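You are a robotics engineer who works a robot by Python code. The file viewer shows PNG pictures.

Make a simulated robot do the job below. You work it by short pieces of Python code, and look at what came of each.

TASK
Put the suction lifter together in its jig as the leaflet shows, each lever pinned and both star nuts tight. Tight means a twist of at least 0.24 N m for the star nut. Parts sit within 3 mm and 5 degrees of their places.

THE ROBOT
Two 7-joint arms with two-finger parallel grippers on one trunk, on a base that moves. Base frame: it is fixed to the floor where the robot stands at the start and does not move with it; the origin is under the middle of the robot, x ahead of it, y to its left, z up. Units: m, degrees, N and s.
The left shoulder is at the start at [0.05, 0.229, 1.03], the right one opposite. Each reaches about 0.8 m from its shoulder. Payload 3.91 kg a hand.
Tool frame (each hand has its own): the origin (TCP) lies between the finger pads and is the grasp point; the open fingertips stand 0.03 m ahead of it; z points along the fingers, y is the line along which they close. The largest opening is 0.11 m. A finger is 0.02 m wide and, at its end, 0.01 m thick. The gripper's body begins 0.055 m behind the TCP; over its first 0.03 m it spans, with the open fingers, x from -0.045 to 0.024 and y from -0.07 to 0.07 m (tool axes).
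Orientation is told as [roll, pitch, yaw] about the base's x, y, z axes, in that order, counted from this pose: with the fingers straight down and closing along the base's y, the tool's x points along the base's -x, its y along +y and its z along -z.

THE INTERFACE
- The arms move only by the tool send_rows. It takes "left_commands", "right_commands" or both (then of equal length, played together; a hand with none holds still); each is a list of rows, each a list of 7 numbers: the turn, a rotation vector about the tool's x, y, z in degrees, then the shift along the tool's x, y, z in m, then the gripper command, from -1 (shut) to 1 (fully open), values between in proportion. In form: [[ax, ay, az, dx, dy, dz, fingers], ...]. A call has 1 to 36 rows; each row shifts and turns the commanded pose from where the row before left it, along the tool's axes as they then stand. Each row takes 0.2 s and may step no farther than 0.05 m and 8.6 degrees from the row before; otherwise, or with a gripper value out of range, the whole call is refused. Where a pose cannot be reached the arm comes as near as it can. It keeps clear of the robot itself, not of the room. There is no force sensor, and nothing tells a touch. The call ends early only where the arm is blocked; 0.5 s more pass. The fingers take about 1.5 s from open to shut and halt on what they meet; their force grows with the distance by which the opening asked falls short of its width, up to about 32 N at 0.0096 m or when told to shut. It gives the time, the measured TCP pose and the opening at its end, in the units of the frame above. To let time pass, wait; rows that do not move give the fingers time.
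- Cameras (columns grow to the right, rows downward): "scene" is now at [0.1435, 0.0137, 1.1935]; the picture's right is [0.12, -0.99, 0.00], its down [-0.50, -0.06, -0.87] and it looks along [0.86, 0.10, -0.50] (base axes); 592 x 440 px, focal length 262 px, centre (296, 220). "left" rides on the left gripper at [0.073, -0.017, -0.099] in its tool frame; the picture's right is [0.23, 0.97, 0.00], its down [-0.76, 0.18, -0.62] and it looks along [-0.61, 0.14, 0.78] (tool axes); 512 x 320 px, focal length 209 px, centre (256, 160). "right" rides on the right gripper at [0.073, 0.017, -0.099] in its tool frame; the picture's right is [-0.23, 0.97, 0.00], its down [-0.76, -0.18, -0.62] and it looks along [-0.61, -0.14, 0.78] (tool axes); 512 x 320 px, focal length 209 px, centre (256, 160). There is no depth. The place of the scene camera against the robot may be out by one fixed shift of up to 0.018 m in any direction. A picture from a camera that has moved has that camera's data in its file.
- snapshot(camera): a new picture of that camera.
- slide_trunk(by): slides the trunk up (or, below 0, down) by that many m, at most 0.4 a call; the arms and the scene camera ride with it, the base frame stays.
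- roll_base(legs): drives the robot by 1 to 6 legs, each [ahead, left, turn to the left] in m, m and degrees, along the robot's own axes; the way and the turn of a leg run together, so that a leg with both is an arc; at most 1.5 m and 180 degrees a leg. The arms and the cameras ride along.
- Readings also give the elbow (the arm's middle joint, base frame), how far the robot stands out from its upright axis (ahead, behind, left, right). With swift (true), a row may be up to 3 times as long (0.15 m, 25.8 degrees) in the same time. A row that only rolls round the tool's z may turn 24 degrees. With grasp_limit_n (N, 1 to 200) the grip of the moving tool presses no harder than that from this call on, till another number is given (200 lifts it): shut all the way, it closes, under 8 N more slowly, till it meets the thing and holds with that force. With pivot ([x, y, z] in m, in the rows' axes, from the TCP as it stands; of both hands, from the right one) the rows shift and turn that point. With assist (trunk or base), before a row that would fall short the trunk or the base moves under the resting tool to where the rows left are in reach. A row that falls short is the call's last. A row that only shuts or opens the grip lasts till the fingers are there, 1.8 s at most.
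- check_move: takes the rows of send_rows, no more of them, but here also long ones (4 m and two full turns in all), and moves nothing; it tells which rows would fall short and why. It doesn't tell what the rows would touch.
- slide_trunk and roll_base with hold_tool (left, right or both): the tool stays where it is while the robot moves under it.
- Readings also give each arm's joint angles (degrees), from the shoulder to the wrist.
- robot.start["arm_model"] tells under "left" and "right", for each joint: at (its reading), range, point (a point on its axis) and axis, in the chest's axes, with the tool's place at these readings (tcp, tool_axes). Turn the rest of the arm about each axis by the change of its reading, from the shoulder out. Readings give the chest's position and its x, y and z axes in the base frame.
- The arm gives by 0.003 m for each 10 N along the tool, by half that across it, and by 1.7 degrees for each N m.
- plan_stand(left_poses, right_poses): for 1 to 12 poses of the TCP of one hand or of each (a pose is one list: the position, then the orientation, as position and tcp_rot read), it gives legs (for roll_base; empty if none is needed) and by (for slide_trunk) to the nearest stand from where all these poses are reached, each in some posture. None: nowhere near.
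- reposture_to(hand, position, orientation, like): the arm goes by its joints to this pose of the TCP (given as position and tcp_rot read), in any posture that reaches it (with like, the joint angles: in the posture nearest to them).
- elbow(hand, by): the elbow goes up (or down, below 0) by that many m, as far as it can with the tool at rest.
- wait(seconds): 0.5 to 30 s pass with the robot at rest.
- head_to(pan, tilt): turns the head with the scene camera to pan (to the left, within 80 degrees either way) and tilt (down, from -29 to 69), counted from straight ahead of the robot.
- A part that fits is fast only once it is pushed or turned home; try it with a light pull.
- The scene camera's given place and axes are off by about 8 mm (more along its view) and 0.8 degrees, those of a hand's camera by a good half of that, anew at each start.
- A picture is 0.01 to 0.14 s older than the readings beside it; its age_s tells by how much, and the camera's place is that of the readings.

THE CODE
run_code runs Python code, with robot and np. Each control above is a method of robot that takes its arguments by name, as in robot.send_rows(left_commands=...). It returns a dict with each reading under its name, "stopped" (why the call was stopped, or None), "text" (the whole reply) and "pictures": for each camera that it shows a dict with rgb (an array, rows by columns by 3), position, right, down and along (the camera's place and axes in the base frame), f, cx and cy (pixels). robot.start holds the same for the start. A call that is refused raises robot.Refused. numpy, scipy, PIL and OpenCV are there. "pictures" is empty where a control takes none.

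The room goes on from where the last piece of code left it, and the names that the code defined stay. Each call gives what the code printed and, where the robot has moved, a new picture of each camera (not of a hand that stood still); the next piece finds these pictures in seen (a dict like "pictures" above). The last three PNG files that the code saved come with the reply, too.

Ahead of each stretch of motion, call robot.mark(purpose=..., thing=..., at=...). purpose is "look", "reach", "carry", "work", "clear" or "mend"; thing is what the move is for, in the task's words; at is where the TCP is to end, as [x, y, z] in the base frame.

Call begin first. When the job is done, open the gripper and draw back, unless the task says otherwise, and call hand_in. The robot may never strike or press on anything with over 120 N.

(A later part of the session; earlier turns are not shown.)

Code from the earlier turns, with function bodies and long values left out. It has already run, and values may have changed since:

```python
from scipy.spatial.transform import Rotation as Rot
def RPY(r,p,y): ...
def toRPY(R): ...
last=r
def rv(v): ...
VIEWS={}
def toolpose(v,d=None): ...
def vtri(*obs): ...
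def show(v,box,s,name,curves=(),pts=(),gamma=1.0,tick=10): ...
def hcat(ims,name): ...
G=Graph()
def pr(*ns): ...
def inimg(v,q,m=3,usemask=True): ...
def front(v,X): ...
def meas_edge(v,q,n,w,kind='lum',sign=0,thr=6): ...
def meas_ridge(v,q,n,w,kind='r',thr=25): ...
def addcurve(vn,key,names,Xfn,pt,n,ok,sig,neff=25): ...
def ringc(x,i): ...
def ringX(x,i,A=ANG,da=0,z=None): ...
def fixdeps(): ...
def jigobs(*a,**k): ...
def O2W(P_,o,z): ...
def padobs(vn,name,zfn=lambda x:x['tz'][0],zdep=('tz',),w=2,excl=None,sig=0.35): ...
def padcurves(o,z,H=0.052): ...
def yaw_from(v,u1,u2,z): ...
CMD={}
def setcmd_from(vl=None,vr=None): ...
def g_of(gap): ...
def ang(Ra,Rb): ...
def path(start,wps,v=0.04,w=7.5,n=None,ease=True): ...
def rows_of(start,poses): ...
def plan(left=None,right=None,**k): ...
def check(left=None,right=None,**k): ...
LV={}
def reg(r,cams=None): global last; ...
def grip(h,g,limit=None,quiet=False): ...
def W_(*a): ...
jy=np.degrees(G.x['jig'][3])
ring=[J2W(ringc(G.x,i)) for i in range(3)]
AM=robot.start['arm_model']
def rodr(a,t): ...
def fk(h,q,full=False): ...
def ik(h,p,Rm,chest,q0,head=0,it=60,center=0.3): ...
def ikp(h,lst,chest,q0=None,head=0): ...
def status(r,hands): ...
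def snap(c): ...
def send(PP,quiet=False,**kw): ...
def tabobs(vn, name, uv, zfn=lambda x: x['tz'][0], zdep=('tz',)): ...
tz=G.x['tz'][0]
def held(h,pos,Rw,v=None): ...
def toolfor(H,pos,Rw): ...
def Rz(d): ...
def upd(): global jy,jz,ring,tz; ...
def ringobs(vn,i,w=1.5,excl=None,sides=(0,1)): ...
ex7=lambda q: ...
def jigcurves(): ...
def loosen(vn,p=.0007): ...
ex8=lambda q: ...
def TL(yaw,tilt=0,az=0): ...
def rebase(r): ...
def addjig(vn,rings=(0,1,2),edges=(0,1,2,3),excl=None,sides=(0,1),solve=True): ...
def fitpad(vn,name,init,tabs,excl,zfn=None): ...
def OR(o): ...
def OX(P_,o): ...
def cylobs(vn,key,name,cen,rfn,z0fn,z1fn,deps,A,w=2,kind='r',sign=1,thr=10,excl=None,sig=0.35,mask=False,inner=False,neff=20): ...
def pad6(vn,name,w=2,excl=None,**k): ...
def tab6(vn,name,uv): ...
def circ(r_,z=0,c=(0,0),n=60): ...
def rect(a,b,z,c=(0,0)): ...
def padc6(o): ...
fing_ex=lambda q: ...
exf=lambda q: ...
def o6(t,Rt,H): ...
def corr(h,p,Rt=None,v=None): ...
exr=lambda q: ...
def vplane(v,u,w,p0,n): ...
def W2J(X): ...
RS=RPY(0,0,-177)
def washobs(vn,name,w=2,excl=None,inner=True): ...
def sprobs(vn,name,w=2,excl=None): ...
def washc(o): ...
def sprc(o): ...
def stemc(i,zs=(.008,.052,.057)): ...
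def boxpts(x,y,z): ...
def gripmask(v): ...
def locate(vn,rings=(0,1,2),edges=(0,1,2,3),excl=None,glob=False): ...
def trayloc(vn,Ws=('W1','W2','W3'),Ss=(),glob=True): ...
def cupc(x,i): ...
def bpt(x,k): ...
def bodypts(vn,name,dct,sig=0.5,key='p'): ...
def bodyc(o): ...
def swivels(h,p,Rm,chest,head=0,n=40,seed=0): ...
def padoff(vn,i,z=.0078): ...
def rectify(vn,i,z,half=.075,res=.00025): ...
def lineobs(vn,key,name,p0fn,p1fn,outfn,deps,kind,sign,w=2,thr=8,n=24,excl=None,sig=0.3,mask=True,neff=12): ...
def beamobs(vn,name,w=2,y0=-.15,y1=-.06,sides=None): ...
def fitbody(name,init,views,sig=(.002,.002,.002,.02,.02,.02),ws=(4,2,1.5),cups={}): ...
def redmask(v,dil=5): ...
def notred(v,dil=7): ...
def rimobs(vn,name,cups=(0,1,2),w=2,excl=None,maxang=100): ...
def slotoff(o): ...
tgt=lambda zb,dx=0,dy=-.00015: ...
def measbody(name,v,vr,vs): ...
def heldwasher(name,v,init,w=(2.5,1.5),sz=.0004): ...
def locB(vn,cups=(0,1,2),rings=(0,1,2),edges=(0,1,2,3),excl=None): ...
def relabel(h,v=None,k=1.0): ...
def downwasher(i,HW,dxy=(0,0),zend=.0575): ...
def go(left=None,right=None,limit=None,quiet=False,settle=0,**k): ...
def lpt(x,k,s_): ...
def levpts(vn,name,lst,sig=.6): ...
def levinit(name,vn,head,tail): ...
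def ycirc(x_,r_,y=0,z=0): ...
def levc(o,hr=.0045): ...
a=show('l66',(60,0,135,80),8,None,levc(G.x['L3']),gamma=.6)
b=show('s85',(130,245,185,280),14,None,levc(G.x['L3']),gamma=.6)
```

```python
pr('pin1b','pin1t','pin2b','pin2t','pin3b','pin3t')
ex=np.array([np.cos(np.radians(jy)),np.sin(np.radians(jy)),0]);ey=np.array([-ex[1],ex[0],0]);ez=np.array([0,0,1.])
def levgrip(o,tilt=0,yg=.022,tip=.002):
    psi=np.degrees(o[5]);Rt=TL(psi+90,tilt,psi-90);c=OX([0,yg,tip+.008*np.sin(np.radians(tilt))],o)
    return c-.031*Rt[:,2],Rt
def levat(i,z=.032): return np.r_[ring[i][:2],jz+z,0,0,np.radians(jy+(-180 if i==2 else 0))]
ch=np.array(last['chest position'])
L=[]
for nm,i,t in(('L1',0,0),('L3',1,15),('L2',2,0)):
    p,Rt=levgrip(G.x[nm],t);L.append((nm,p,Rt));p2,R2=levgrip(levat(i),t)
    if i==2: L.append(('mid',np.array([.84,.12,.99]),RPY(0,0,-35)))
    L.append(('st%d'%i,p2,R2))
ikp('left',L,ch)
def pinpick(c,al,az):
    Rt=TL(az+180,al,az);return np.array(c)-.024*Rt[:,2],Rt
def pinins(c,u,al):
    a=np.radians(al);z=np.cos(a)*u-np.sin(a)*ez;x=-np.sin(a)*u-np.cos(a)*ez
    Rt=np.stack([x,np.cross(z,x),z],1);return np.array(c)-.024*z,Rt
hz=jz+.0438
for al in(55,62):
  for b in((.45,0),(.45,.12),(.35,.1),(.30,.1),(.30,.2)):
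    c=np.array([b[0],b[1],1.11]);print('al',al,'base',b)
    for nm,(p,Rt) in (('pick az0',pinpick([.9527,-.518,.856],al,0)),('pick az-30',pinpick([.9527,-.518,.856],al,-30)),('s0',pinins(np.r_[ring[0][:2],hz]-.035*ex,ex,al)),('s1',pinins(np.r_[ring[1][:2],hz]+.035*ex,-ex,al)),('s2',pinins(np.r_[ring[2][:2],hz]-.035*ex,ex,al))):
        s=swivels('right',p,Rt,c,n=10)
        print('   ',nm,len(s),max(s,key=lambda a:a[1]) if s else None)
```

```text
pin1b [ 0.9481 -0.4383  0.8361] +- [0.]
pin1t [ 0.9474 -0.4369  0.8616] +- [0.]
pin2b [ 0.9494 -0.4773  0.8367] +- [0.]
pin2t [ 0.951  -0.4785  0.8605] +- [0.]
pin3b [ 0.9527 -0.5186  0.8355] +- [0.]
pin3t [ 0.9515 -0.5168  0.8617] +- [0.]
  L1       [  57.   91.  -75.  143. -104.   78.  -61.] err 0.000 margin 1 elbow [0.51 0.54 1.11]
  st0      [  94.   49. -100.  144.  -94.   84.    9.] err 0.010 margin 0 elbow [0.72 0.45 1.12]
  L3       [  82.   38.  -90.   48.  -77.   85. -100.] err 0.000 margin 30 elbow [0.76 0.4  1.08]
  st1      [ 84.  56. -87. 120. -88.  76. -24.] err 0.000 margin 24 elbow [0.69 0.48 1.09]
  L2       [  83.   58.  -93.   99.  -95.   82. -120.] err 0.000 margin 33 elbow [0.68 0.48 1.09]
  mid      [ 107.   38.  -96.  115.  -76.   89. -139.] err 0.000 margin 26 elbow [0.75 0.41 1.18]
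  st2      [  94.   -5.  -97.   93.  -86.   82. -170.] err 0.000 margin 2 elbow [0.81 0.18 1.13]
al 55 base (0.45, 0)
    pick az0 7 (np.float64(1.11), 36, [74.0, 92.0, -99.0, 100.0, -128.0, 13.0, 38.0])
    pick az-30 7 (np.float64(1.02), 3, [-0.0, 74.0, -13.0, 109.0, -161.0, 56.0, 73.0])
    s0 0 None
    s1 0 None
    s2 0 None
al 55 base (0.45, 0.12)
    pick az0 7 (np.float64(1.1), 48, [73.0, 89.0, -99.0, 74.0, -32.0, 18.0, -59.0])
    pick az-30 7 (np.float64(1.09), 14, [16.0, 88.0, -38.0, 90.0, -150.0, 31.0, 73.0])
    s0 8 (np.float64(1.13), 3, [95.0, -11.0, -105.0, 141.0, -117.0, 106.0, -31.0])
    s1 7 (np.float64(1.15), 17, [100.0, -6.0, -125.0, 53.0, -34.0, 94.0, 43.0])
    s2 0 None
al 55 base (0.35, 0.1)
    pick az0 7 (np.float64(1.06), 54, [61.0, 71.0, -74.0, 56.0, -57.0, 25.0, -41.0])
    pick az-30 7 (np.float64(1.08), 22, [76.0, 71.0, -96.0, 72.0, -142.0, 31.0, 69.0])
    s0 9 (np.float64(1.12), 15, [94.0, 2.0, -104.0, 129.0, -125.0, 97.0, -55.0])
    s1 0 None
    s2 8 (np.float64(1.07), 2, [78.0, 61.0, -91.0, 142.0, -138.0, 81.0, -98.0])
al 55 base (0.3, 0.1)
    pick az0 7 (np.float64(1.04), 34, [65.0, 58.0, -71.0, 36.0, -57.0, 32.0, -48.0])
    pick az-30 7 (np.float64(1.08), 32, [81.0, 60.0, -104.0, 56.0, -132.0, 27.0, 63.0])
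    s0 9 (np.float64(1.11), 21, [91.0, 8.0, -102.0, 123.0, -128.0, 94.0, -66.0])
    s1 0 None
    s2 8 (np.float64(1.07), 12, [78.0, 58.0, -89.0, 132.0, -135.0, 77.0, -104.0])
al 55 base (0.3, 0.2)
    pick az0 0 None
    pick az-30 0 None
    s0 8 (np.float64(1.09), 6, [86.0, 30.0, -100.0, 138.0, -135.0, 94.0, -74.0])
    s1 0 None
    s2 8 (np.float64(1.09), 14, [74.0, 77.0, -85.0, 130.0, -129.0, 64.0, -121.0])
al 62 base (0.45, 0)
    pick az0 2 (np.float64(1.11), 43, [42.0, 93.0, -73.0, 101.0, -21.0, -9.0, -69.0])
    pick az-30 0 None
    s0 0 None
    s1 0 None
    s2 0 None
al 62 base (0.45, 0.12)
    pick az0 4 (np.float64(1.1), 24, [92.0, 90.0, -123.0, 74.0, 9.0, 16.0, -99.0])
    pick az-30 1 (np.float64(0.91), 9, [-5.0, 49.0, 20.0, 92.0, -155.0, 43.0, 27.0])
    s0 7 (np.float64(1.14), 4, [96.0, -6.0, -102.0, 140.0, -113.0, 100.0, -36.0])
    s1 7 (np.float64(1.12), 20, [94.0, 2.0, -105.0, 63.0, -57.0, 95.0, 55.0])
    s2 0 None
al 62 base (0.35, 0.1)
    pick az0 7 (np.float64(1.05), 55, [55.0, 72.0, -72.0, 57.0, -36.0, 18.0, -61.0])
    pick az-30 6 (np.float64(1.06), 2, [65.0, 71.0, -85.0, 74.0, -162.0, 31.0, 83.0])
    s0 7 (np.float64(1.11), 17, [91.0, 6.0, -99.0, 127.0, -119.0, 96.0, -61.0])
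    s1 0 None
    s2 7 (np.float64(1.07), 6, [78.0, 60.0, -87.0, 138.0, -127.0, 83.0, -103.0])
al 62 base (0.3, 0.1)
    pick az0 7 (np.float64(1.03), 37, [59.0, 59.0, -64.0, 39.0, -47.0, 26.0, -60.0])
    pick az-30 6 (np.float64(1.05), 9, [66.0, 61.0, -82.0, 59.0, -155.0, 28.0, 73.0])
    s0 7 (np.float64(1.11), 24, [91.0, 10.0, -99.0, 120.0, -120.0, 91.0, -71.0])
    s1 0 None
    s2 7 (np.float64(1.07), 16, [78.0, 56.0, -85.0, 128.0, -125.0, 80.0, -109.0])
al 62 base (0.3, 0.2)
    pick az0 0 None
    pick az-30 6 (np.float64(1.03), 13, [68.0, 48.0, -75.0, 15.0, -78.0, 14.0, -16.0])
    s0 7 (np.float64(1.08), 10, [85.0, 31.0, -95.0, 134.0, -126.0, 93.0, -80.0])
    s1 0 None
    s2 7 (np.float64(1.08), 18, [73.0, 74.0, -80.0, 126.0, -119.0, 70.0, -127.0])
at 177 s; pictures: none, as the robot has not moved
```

```python
def follow(h,poses,chest,q0,n=12,verbose=True):
    q=np.array(q0,float);p0,R0_=fk(h,q)[:2];p0=p0+chest;out=[]
    for nm,p,Rt in poses:
        mm=999;j6=999;em=0
        dr=Rot.from_matrix(Rt@R0_.T).as_rotvec()
        for s in np.linspace(0,1,n+1)[1:]:
            q,e,mg,el=ik(h,p0+(p-p0)*s,rv(dr*s)@R0_,np.array(chest),q,0,it=16,center=.1);mm=min(mm,mg);j6=min(j6,abs(q[5]));em=max(em,e)
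        p0,R0_=np.array(p),Rt
        if verbose: print('   %-9s'%nm,q.round(0),'err %.3f minmargin %.0f minj6 %.0f'%(em,mm,j6),'elbow',el.round(2))
    return q
print(AM['left']['rg'].tolist())
for b in((.33,0,1.11),(.33,.06,1.11),(.30,.06,1.11),(.33,-.04,1.11)):
    print(b);c=np.array(b);L=[]
    for nm,i,t in(('L1',0,0),('L2',2,0)):
        p,Rt=levgrip(G.x[nm],t);L.append((nm,p,Rt));p2,R2=levgrip(levat(i),t)
        if i==2: L.append(('mid',np.array([.84,.12,.99]),RPY(0,0,-35)))
        L.append(('st%d'%i,p2,R2))
    follow('left',L,c,last['left_joint angles'])
    al=60
    Lr=[('pick',*pinpick([.9527,-.518,.856],al,15)),('mid',np.array([.82,-.3,1.0]),TL(-90,40,10)),('s2',*pinins(np.r_[ring[2][:2],hz]-.04*ex,ex,al)),('mid',np.array([.82,-.3,1.0]),TL(-90,40,10)),('pick',*pinpick([.95,-.478,.856],al,15)),('mid',np.array([.75,-.2,1.0]),TL(-90,40,10)),('s0',*pinins(np.r_[ring[0][:2],hz]-.04*ex,ex,al))]
    follow('right',Lr,c,last['right_joint angles'])
```

```text
[[-66.0, 170.0], [-23.0, 147.0], [-147.0, 147.0], [2.0, 144.0], [-164.0, 164.0], [-115.0, 115.0], [-172.0, 172.0]]
(0.33, 0, 1.11)
   L1        [ 84.  73. -96. 119. -98.  80. -67.] err 0.000 minmargin 24 minj6 80 elbow [0.49 0.52 1.1 ]
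   st0       [ 90.  46. -94. 121. -92.  87. -12.] err 0.000 minmargin 22 minj6 81 elbow [0.61 0.44 1.11]
   L2        [  86.   38.  -95.   61.  -89.   81. -137.] err 0.000 minmargin 27 minj6 81 elbow [0.64 0.4  1.09]
   mid       [ 102.   28.  -94.   85.  -80.   92. -159.] err 0.000 minmargin 13 minj6 82 elbow [0.66 0.36 1.17]
   st2       [  89.   -8.  -93.   66.  -90.   87. -172.] err 0.112 minmargin 0 minj6 87 elbow [0.68 0.17 1.11]
   pick      [ 57.  69. -71.  64. -44.  24. -59.] err 0.000 minmargin 16 minj6 20 elbow [ 0.49 -0.51  1.05]
   mid       [  82.   75.  -74.  121. -112.   66.  -40.] err 0.000 minmargin 23 minj6 23 elbow [ 0.48 -0.52  1.1 ]
   s2        [  90.   36. -100.  130. -126.   84.  -85.] err 0.000 minmargin 12 minj6 67 elbow [ 0.64 -0.4   1.11]
   mid       [  87.   75.  -79.  121. -112.   65.  -39.] err 0.000 minmargin 12 minj6 65 elbow [ 0.48 -0.52  1.11]
   pick      [ 55.  71. -69.  74. -59.  19. -43.] err 0.000 minmargin 25 minj6 19 elbow [ 0.48 -0.52  1.05]
   mid       [  83.   65.  -73.  139. -120.   81.  -16.] err 0.000 minmargin 5 minj6 18 elbow [ 0.53 -0.5   1.1 ]
   s0        [ 104.  -14. -106.  106. -109.   82.  -59.] err 0.000 minmargin 4 minj6 82 elbow [ 0.67 -0.14  1.18]
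(0.33, 0.06, 1.11)
   L1        [ 85.  64. -98. 122. -98.  81. -55.] err 0.000 minmargin 22 minj6 81 elbow [0.53 0.56 1.09]
   st0       [ 93.  34. -97. 116. -90.  84.  -5.] err 0.000 minmargin 22 minj6 82 elbow [0.65 0.45 1.12]
   L2        [  86.   33.  -97.   63.  -89.   81. -130.] err 0.000 minmargin 30 minj6 81 elbow [0.65 0.44 1.09]
   mid       [ 102.   19.  -94.   79.  -79.   91. -155.] err 0.000 minmargin 17 minj6 82 elbow [0.67 0.37 1.17]
   st2       [  89.  -21.  -92.   48.  -90.   88. -172.] err 0.137 minmargin 0 minj6 88 elbow [0.66 0.16 1.1 ]
   pick      [ 58.  65. -68.  45. -36.  37. -73.] err 0.000 minmargin 16 minj6 25 elbow [ 0.51 -0.44  1.04]
   mid       [  78.   82.  -70.  116. -106.   62.  -52.] err 0.000 minmargin 28 minj6 31 elbow [ 0.44 -0.47  1.1 ]
   s2        [  82.   50.  -92.  135. -129.   84.  -96.] err 0.000 minmargin 9 minj6 63 elbow [ 0.59 -0.4   1.08]
   mid       [  81.   82.  -73.  116. -105.   61.  -52.] err 0.000 minmargin 10 minj6 61 elbow [ 0.44 -0.47  1.11]
   pick      [ 53.  68. -64.  59. -44.  29. -62.] err 0.000 minmargin 31 minj6 27 elbow [ 0.49 -0.45  1.04]
   mid       [  75.   77.  -66.  138. -116.   73.  -28.] err 0.000 minmargin 6 minj6 24 elbow [ 0.46 -0.47  1.1 ]
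   s0        [ 102.   -3. -106.  118. -113.   84.  -57.] err 0.000 minmargin 2 minj6 77 elbow [ 0.68 -0.13  1.17]
(0.3, 0.06, 1.11)
   L1        [ 86.  61. -98. 115. -97.  80. -59.] err 0.000 minmargin 24 minj6 80 elbow [0.52 0.55 1.1 ]
   st0       [ 93.  33. -97. 110. -89.  84. -10.] err 0.000 minmargin 29 minj6 81 elbow [0.62 0.44 1.12]
   L2        [  86.   26.  -96.   50.  -88.   81. -137.] err 0.000 minmargin 32 minj6 81 elbow [0.64 0.41 1.09]
   mid       [ 101.   15.  -94.   70.  -80.   92. -161.] err 0.000 minmargin 11 minj6 83 elbow [0.65 0.35 1.16]
   st2       [  88.  -23.  -92.   35.  -90.   88. -172.] err 0.220 minmargin 0 minj6 88 elbow [0.63 0.15 1.1 ]
   pick      [ 62.  55. -64.  31. -41.  43. -75.] err 0.000 minmargin 17 minj6 27 elbow [ 0.52 -0.41  1.03]
   mid       [  81.   77.  -73.  110. -106.   62.  -54.] err 0.000 minmargin 34 minj6 34 elbow [ 0.44 -0.47  1.1 ]
   s2        [  84.   49.  -93.  128. -127.   80.  -99.] err 0.000 minmargin 16 minj6 62 elbow [ 0.57 -0.39  1.09]
   mid       [  82.   77.  -75.  110. -106.   61.  -54.] err 0.000 minmargin 16 minj6 61 elbow [ 0.44 -0.47  1.1 ]
   pick      [ 56.  61. -61.  49. -49.  33. -62.] err 0.000 minmargin 37 minj6 31 elbow [ 0.49 -0.43  1.03]
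   mid       [  79.   74.  -70.  132. -116.   72.  -30.] err 0.000 minmargin 12 minj6 27 elbow [ 0.46 -0.46  1.1 ]
   s0        [ 101.   -1. -106.  115. -115.   83.  -63.] err 0.000 minmargin 8 minj6 75 elbow [ 0.66 -0.15  1.16]
(0.33, -0.04, 1.11)
   L1        [ 83.  78. -95. 116. -97.  80. -75.] err 0.000 minmargin 23 minj6 80 elbow [0.46 0.49 1.1 ]
   st0       [ 88.  53. -92. 122. -93.  88. -18.] err 0.000 minmargin 21 minj6 81 elbow [0.58 0.43 1.1 ]
   L2        [  85.   41.  -94.   59.  -89.   82. -143.] err 0.000 minmargin 26 minj6 82 elbow [0.63 0.38 1.09]
   mid       [ 101.   34.  -94.   87.  -81.   93. -162.] err 0.000 minmargin 10 minj6 83 elbow [0.64 0.35 1.16]
   st2       [  90.    0.  -93.   75.  -90.   87. -172.] err 0.107 minmargin 0 minj6 87 elbow [0.69 0.17 1.11]
   pick      [ 59.  71. -75.  73. -55.  18. -46.] err 0.000 minmargin 17 minj6 17 elbow [ 0.49 -0.55  1.05]
   mid       [  86.   69.  -78.  123. -116.   69.  -32.] err 0.000 minmargin 21 minj6 18 elbow [ 0.51 -0.55  1.1 ]
   s2        [  95.   27. -104.  126. -124.   83.  -79.] err 0.000 minmargin 15 minj6 70 elbow [ 0.66 -0.39  1.13]
   mid       [  90.   69.  -83.  123. -115.   68.  -31.] err 0.000 minmargin 15 minj6 68 elbow [ 0.51 -0.55  1.11]
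   pick      [ 58.  71. -75.  81. -79.  14. -21.] err 0.000 minmargin 23 minj6 14 elbow [ 0.48 -0.56  1.05]
   mid       [  86.   55.  -77.  138. -122.   86.   -9.] err 0.000 minmargin 6 minj6 16 elbow [ 0.57 -0.51  1.1 ]
   s0        [ 103.  -21. -105.   97. -107.   82.  -62.] err 0.000 minmargin 2 minj6 81 elbow [ 0.66 -0.14  1.17]
at 177 s; pictures: none, as the robot has not moved
```

```python
p,Rt=levgrip(G.x['L3'],15)
Rr=TL(181,25,0)
Lw=[(p+[-.03,.012,.085],Rt,g_of(.044)),(p+[0,0,.035],Rt,g_of(.044)),(p,Rt,None,.02)]
Rw_=[(np.array([.7875,-.0917,.975]),RS,None,.03),(np.array([.82,-.20,1.0]),TL(182,8,0),None),(np.array([.90,-.40,1.0]),Rr,g_of(.024))]
check(left=Lw,right=Rw_)
robot.mark(purpose='reach',thing='lever',at=p.tolist())
go(left=Lw,right=Rw_,settle=1)
show(LV['left'],(130,60,380,230),5,'a.png',levc(G.x['L3']),gamma=.6)
```

```text
13 rows: every row is in reach
left pos [1.0351 0.3246 0.8545] rpy [-0.2 14.9 71.7] gap 0.0449 | off cmd mm [-0.9  0.3  0.9] deg [-0.01 -0.2  -0.18] 
   joints [85.6, 37.4, -99.6, 47.7, -69.2, 80.9, -101.1] elbow [0.7542, 0.4014, 1.0925]
right pos [ 0.9004 -0.3999  0.9999] rpy [   0.5   24.9 -178.8] gap 0.024 | off cmd mm [ 0.4  0.1 -0.1] deg [-0.02  0.06  0.04] 
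   joints [96.1, 83.6, -86.4, 113.7, -98.2, 77.0, 30.0] elbow [0.5561, -0.5294, 1.1247]
t 180.4 stopped None chest [0.45, 0.0005, 1.1176] views ['s86', 'l86', 'r86']
at 180 s; pictures: scene, right, left, a.png
```

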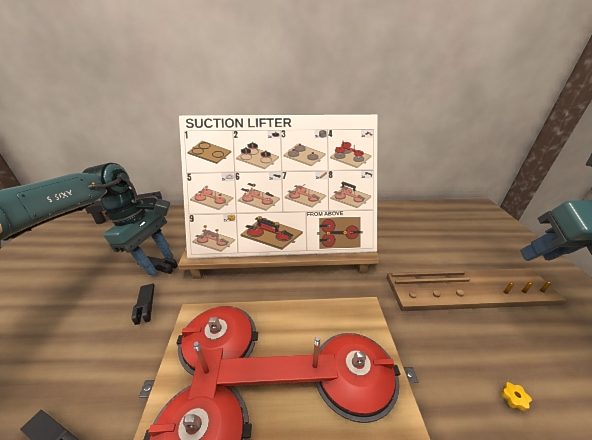

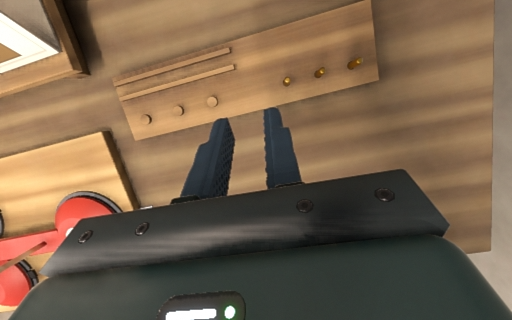

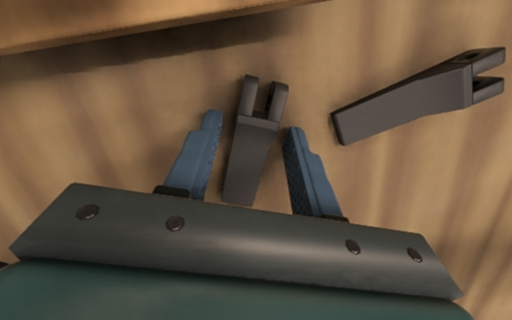

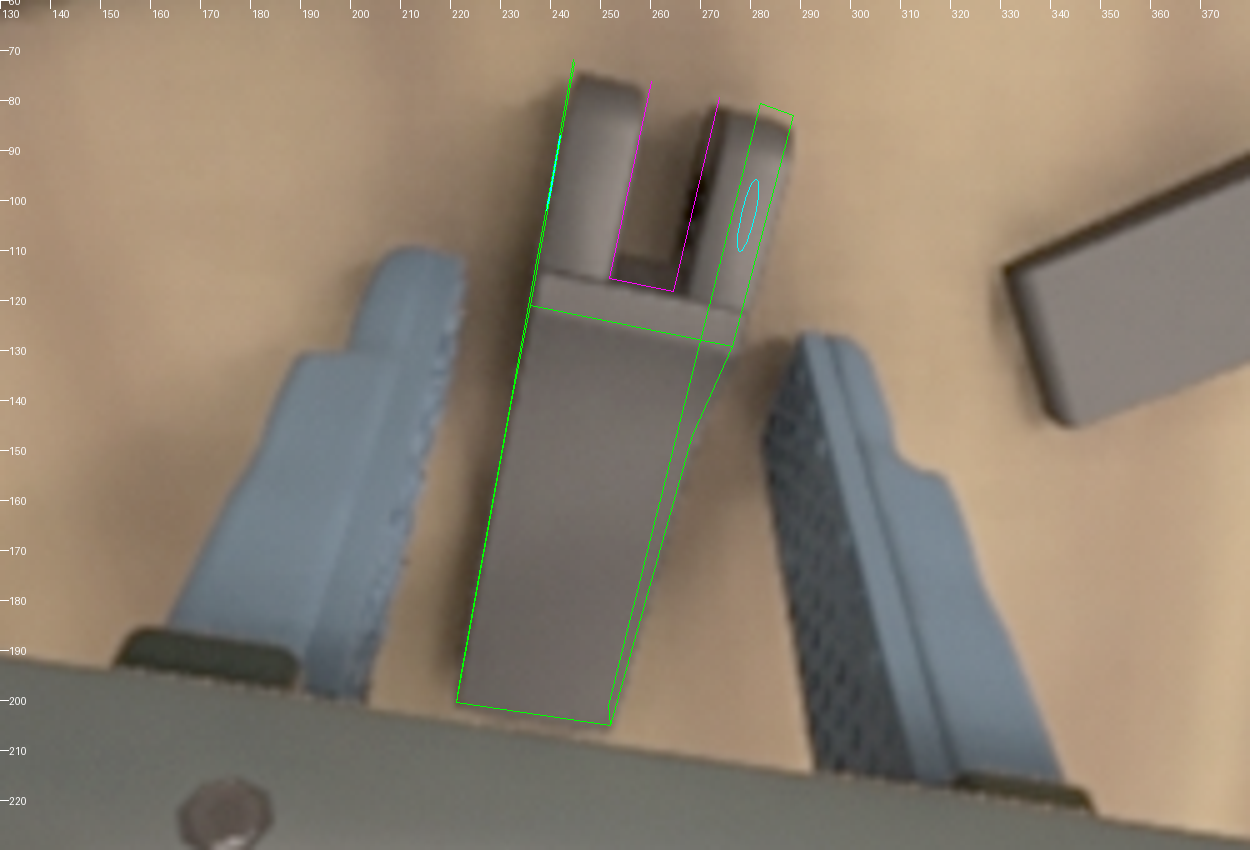

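```python
grip('left',-1,limit=24)
show(LV['left'],(200,60,320,220),7,'a.png',gamma=.6)
```

```text
left pos [1.0351 0.3245 0.8546] rpy [-0.2 14.9 71.7] gap 0.0255 | off cmd mm [-0.9  0.2  1. ] deg [-0.   -0.21 -0.18] 
   joints [85.6, 37.4, -99.6, 47.7, -69.2, 80.9, -101.1] elbow [0.7542, 0.4014, 1.0925]
t 181.6 stopped None chest [0.4501, 0.0005, 1.1176] views ['s87', 'l87']
at 182 s; pictures: scene, left, a.png
```

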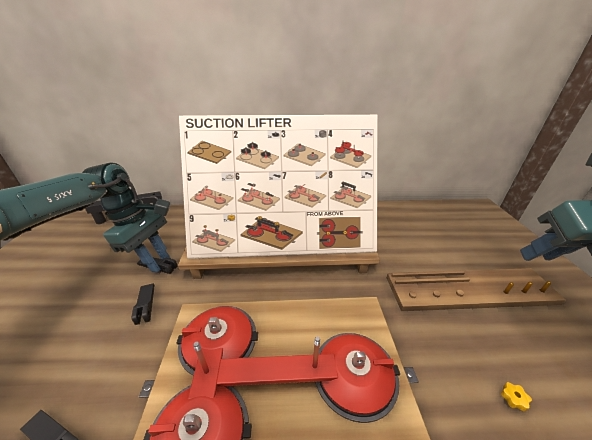

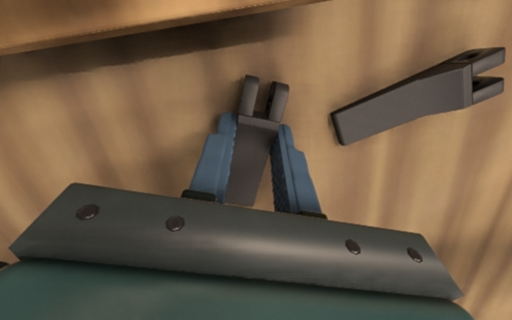

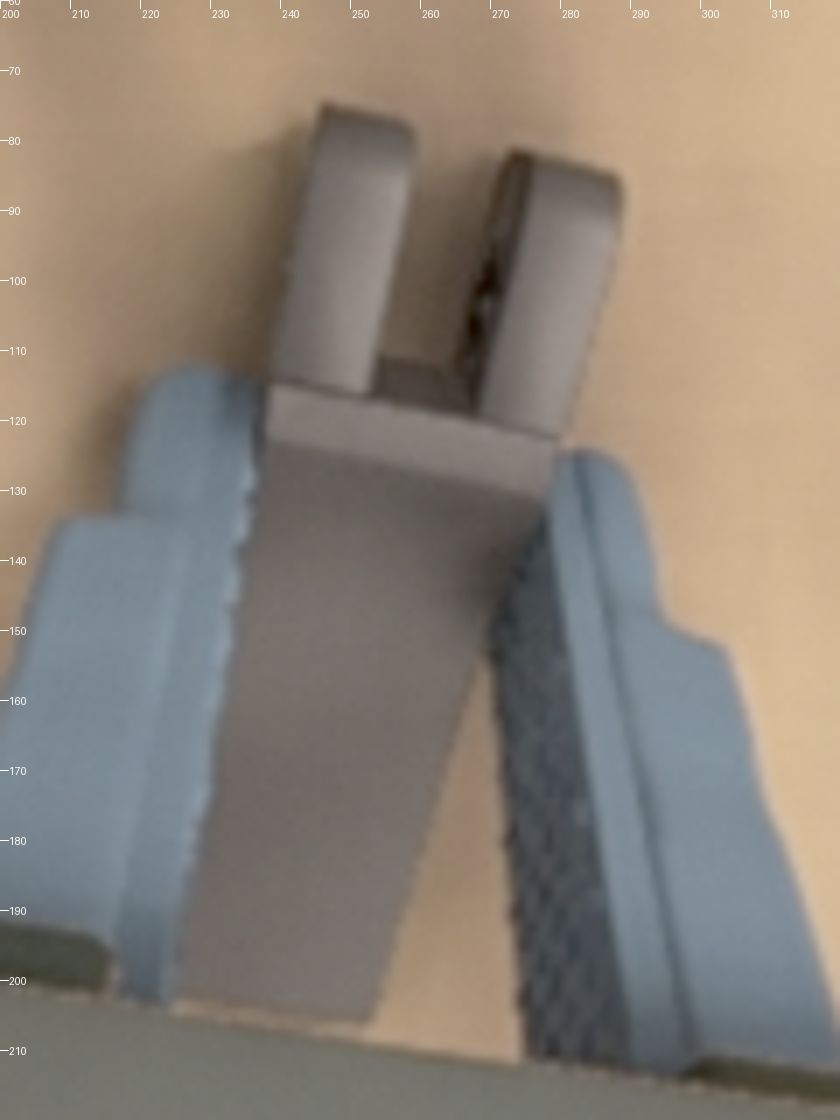

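```python
def newlev(name,o,free=False):
    G.var(name,o,[.003,.003,.002 if free else .0003,.01 if free else .002,.01 if free else .002,.03])
newlev('L3g',np.r_[G.x['L3'][:2],tz,0,0,G.x['L3'][5]])
levpts('l87','L3g',[('slot',(238.2,114.5)),('slot',(279.6,122.3)),('top',(237.6,122.8)),('top',(278,131)),('sin',(253.2,117.0)),('sin',(268.0,119.7)),('tail',(252.6,206.2))],.35)
levpts('l87','L2',[('tail',(330.9,113.3)),('tail',(342.5,146))]) if False else None
G.solve(free=['L3g','levd','L1','L2','L3','v_l87']);G.report('L3g');pr('L3g','levd')
HL=held('left',G.x['L3g'][:3],OR(G.x['L3g']));print(HL[0],Rot.from_matrix(HL[1]).as_euler('xyz',degrees=True))
show(LV['left'],(200,60,320,220),7,'a.png',levc(G.x['L3g']),gamma=.6)
def levtool(i,z,dx=0,dy=0):
    o=levat(i,z);return toolfor(HL,OX([dx,dy,0],o),OR(o))
p1,R1=levtool(1,.062,0,.001);print(p1,toRPY(R1))
```

```text
('l87', 'L3gp') 14 rms 1.46 med -0.24
L3g [ 1.026   0.2967  0.8196  0.0001 -0.0003 -0.3181] +- [0.0004 0.0005 0.0003 0.0019 0.002  0.0042]
levd [ 0.0125  0.0111  0.0225  0.009   0.0141  0.03    0.0116  0.0832  0.0056  0.0041 -0.013 ] +- [0.0001 0.0004 0.0002 0.0002 0.0002 0.0003 0.0003 0.0003 0.0004 0.0002 0.005 ]
[0.0193 0.0001 0.0412] [-165.0511   -0.1575  -90.1009]
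[0.8413 0.167  0.9331] [-0.1845 14.9486 92.6943]
at 182 s; pictures: a.png
```

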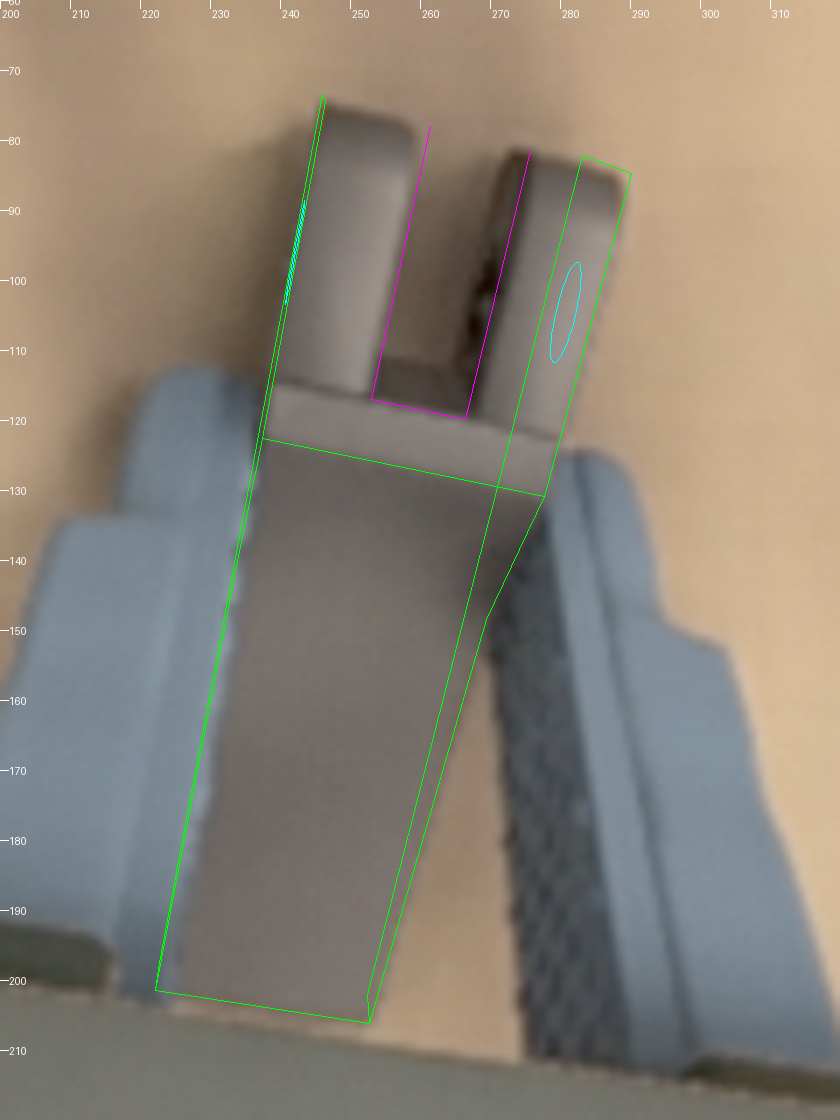

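```python
p0=CMD['left'][0].copy()
Lw=[(p0+[-.004,0,.04],None,None,.025),(p0*.55+p1*.45+[0,.015,.05],TL(82,15,-98),None,.035),(p1+[0,0,.006],R1,None,.03),(p1,R1,None,.01)]
check(left=Lw)
robot.mark(purpose='carry',thing='lever',at=levtool(1,.032)[0].tolist())
go(left=Lw,settle=2)
v=LV['left'];t,Rt=toolpose(v)
show(v,(200,60,320,170),8,'a.png',levc(o6(t,Rt,HL))+stemc(1),gamma=.7)
```

```text
12 rows: every row is in reach
left pos [0.8417 0.1672 0.9338] rpy [-0.1 14.8 92.6] gap 0.0254 | off cmd mm [0.4 0.2 0.7] deg [ 0.11  0.08 -0.1 ] 
   joints [101.0, 55.6, -101.8, 120.2, -79.8, 71.0, -25.1] elbow [0.6864, 0.4748, 1.1446]
t 184.5 stopped None chest [0.4508, 0.0013, 1.1119] views ['s88', 'l88']
at 185 s; pictures: scene, left, a.png
```

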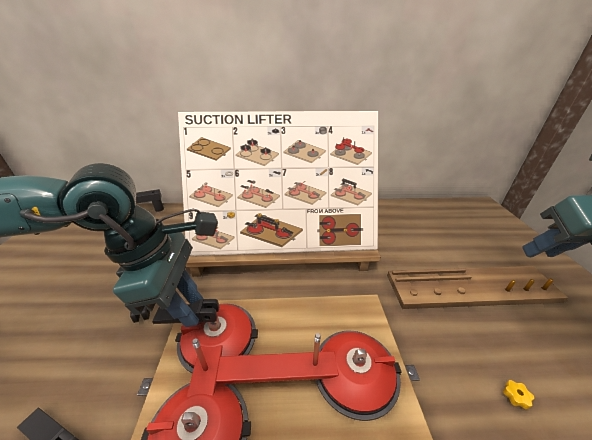

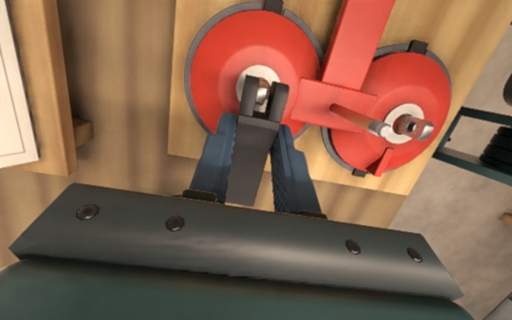

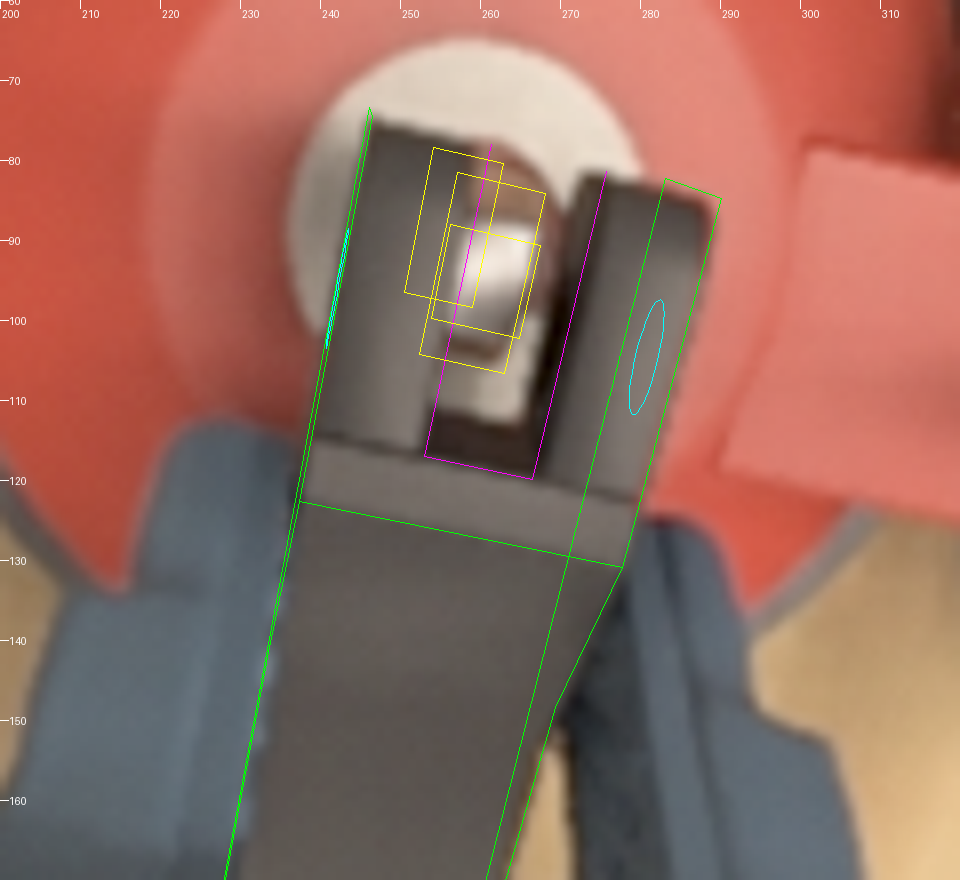

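```python
from matplotlib.path import Path as MP
```

```text
Traceback (most recent call last):
  File "code111", line 2, in <module>
    from matplotlib.path import Path as MP
ModuleNotFoundError: No module named 'matplotlib'
at 185 s; pictures: none, as the robot has not moved
```

```python
def boxex(*bs): return lambda q: np.any([(q[:,0]>b[0])&(q[:,0]<b[2])&(q[:,1]>b[1])&(q[:,1]<b[3]) for b in bs],0)
locB('l88',cups=(0,1),rings=(0,1),excl=boxex((185,105,330,230)))
v=LV['left'];t,Rt=toolpose(v);o=o6(t,Rt,HL)
print('lever in jig rel stem',((W2J(o[:3])-ringc(G.x,1))*1000).round(2),np.degrees(o[3:])-[0,0,jy])
a=show(v,(235,65,295,125),14,None,gamma=.8)
b=show(v,(235,65,295,125),14,None,levc(o)+stemc(1,(.031,.052,.057)),gamma=.8)
hcat([a,b],'a.png')
show(v,(160,0,470,200),4,'b.png',jigcurves()+bodyc(G.x['BJ'])+stemc(0))
```

```text
l88 n 90 mad 0.35 d [-0.3  0.6 -0.4] sd [0.1 0.1 0.1] pose [0.8415 0.1678 0.9334] ('off cmd', array([0.2, 0.8, 0.3]))
lever in jig rel stem [ 0.12  1.86 62.26] [ 0.126   0.0979 -0.0413]
at 185 s; pictures: a.png, b.png
```

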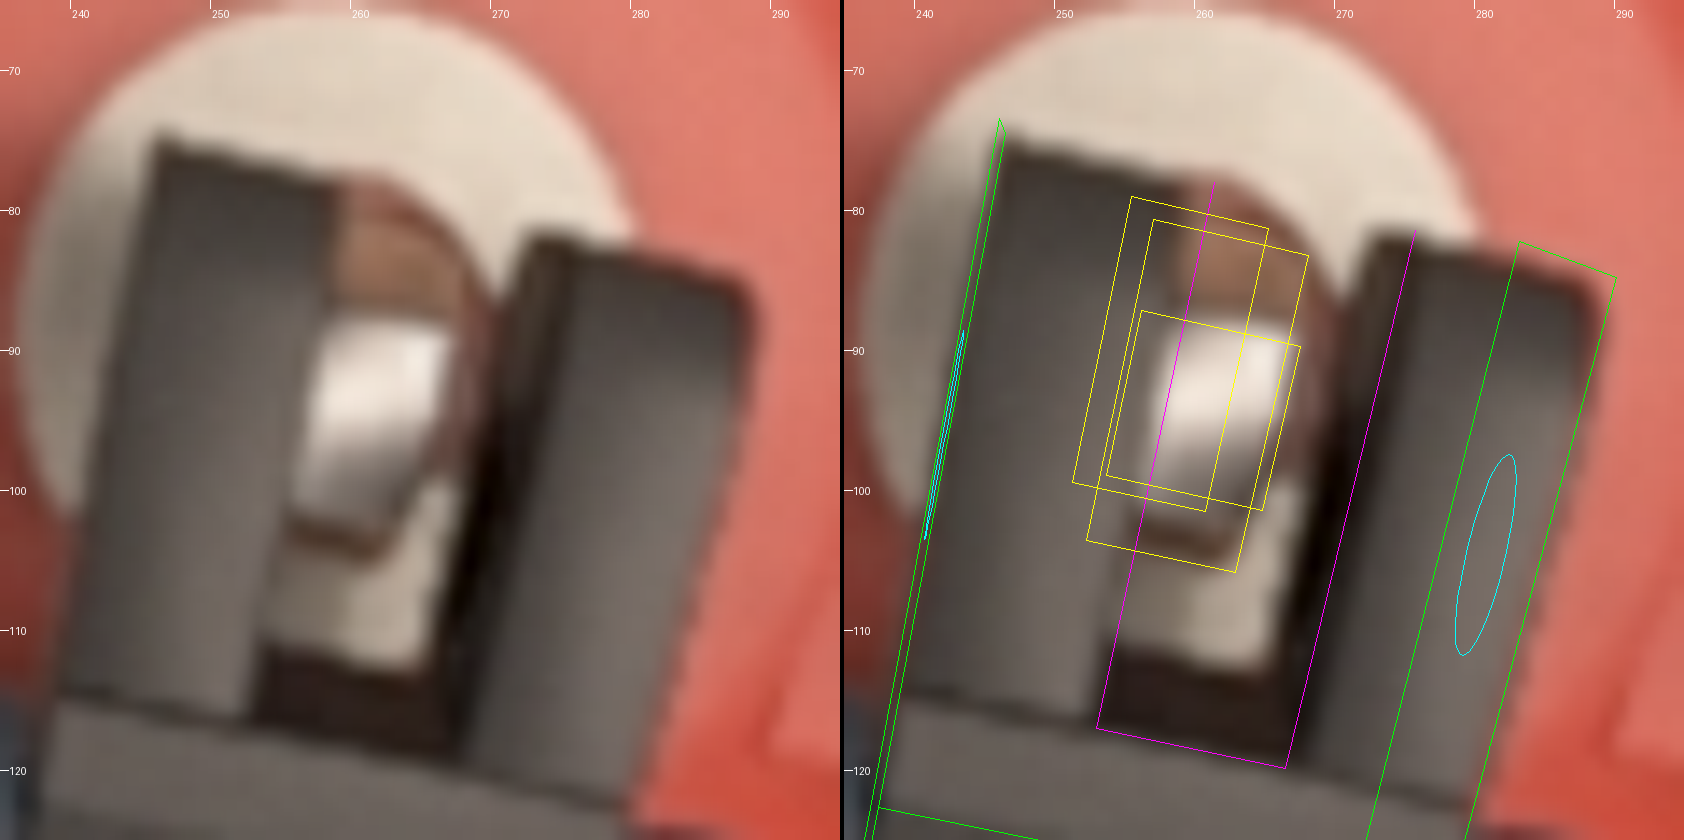

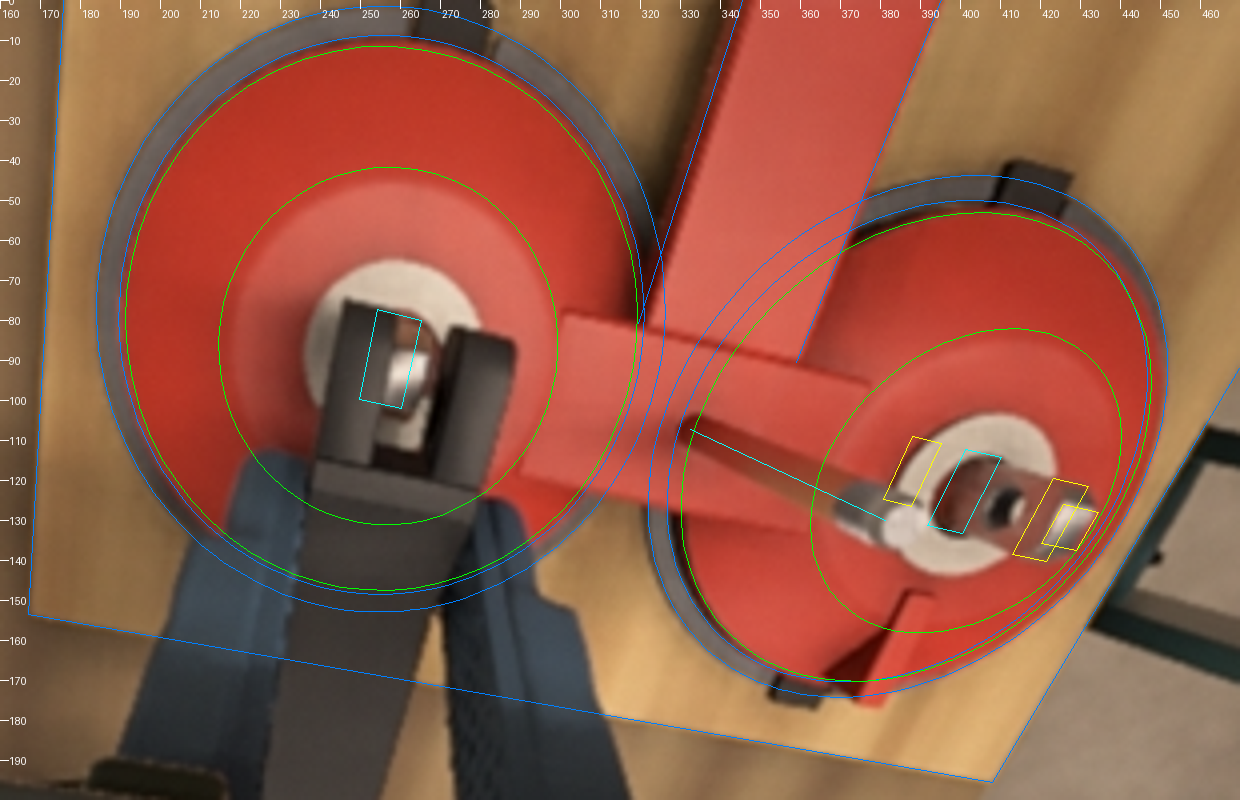

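```python
v=LV['left']
wp=[]
for z,dy,sp in((.050,.0008,.008),(.036,0,.01),(.0322,0,.004)):
    p,Rt=levtool(1,z,0,dy);pc,Rc=corr('left',p,Rt,v);wp.append((pc,Rc,None,sp))
go(left=wp,settle=2)
vn=LV['left']['name'];locB(vn,cups=(0,1),rings=(0,1),excl=boxex((185,105,330,230)))
v=LV['left'];t,Rt=toolpose(v);o=o6(t,Rt,HL)
print('lever in jig rel stem',((W2J(o[:3])-ringc(G.x,1))*1000).round(2),np.degrees(o[3:])-[0,0,jy])
a=show(v,(225,65,305,145),10,None,levc(o)+stemc(1,(.052,.057)),gamma=.8)
b=show(LV['scene'],(165,300,245,350),12,None,levc(o),gamma=.7)
hcat([a,b],'a.png')
```

```text
left pos [0.8406 0.1656 0.9037] rpy [-0.1 14.9 92.7] gap 0.0254 | off cmd mm [-0.6  0.4  0.7] deg [ 0.2   0.14 -0.09] 
   joints [97.4, 55.0, -103.4, 120.1, -84.0, 67.8, -24.5] elbow [0.6898, 0.4719, 1.1332]
t 186.2 stopped None chest [0.4508, 0.0013, 1.1119] views ['s89', 'l89']
l89 n 94 mad 0.36 d [0.4 0.1 0.3] sd [0.1 0.1 0.1] pose [0.841  0.1657 0.904 ] ('off cmd', array([-0.2,  0.5,  1. ]))
lever in jig rel stem [-0.46 -0.23 32.83] [ 0.1339  0.0431 -0.0548]
at 186 s; pictures: scene, left, a.png
```

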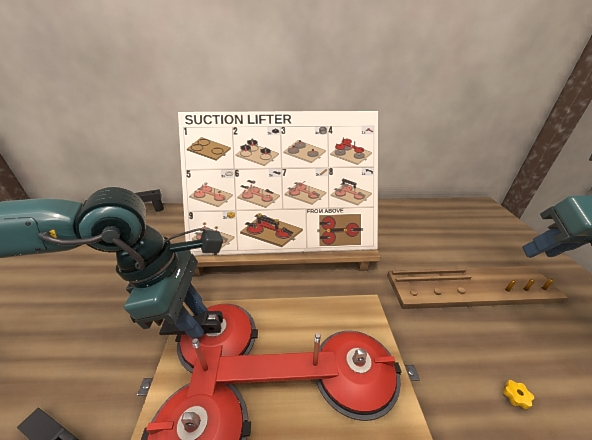

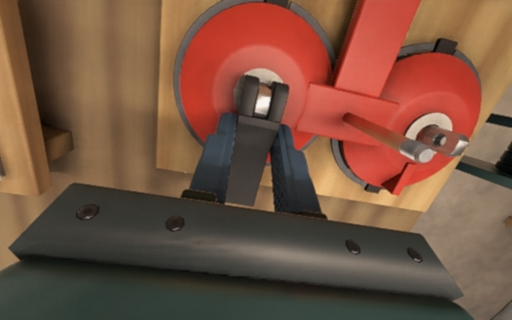

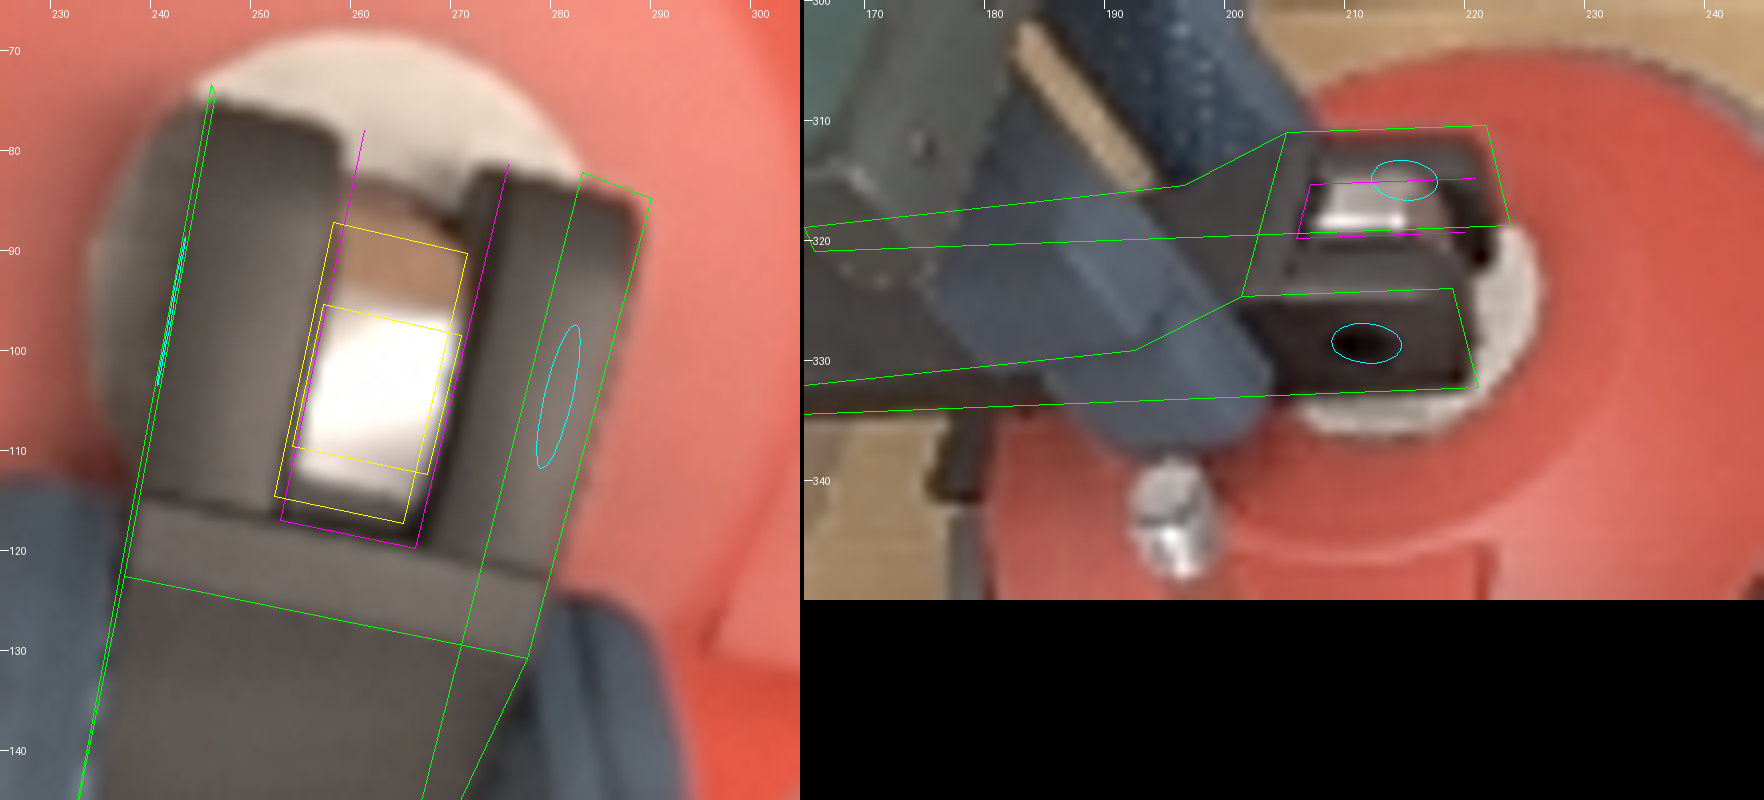

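```python
robot.mark(purpose='clear',thing='lever',at=(CMD['left'][0]+[0,0,.06]).tolist())
grip('left',g_of(.040))
v=LV['left'];t,Rt=toolpose(VIEWS['l89']);o=o6(t,Rt,HL);v['d']=VIEWS['l89']['d'].copy();v['t0']=VIEWS['l89']['t0'];v['R0']=VIEWS['l89']['R0']
a=show('l89',(210,60,310,215),6,None,levc(o),gamma=.7)
b=show(v,(210,60,310,215),6,None,levc(o),gamma=.7)
c=show(LV['scene'],(150,290,240,350),7,None,levc(o),gamma=.7)
hcat([a,b,c],'a.png')
```

```text
left pos [0.8406 0.1657 0.9037] rpy [-0.1 14.9 92.7] gap 0.0405 | off cmd mm [-0.6  0.4  0.7] deg [ 0.2   0.14 -0.09] 
   joints [97.4, 55.1, -103.4, 120.1, -84.0, 67.8, -24.5] elbow [0.6898, 0.4719, 1.1332]
t 187.0 stopped None chest [0.4507, 0.0013, 1.1119] views ['s90', 'l90']
at 187 s; pictures: scene, left, a.png
```

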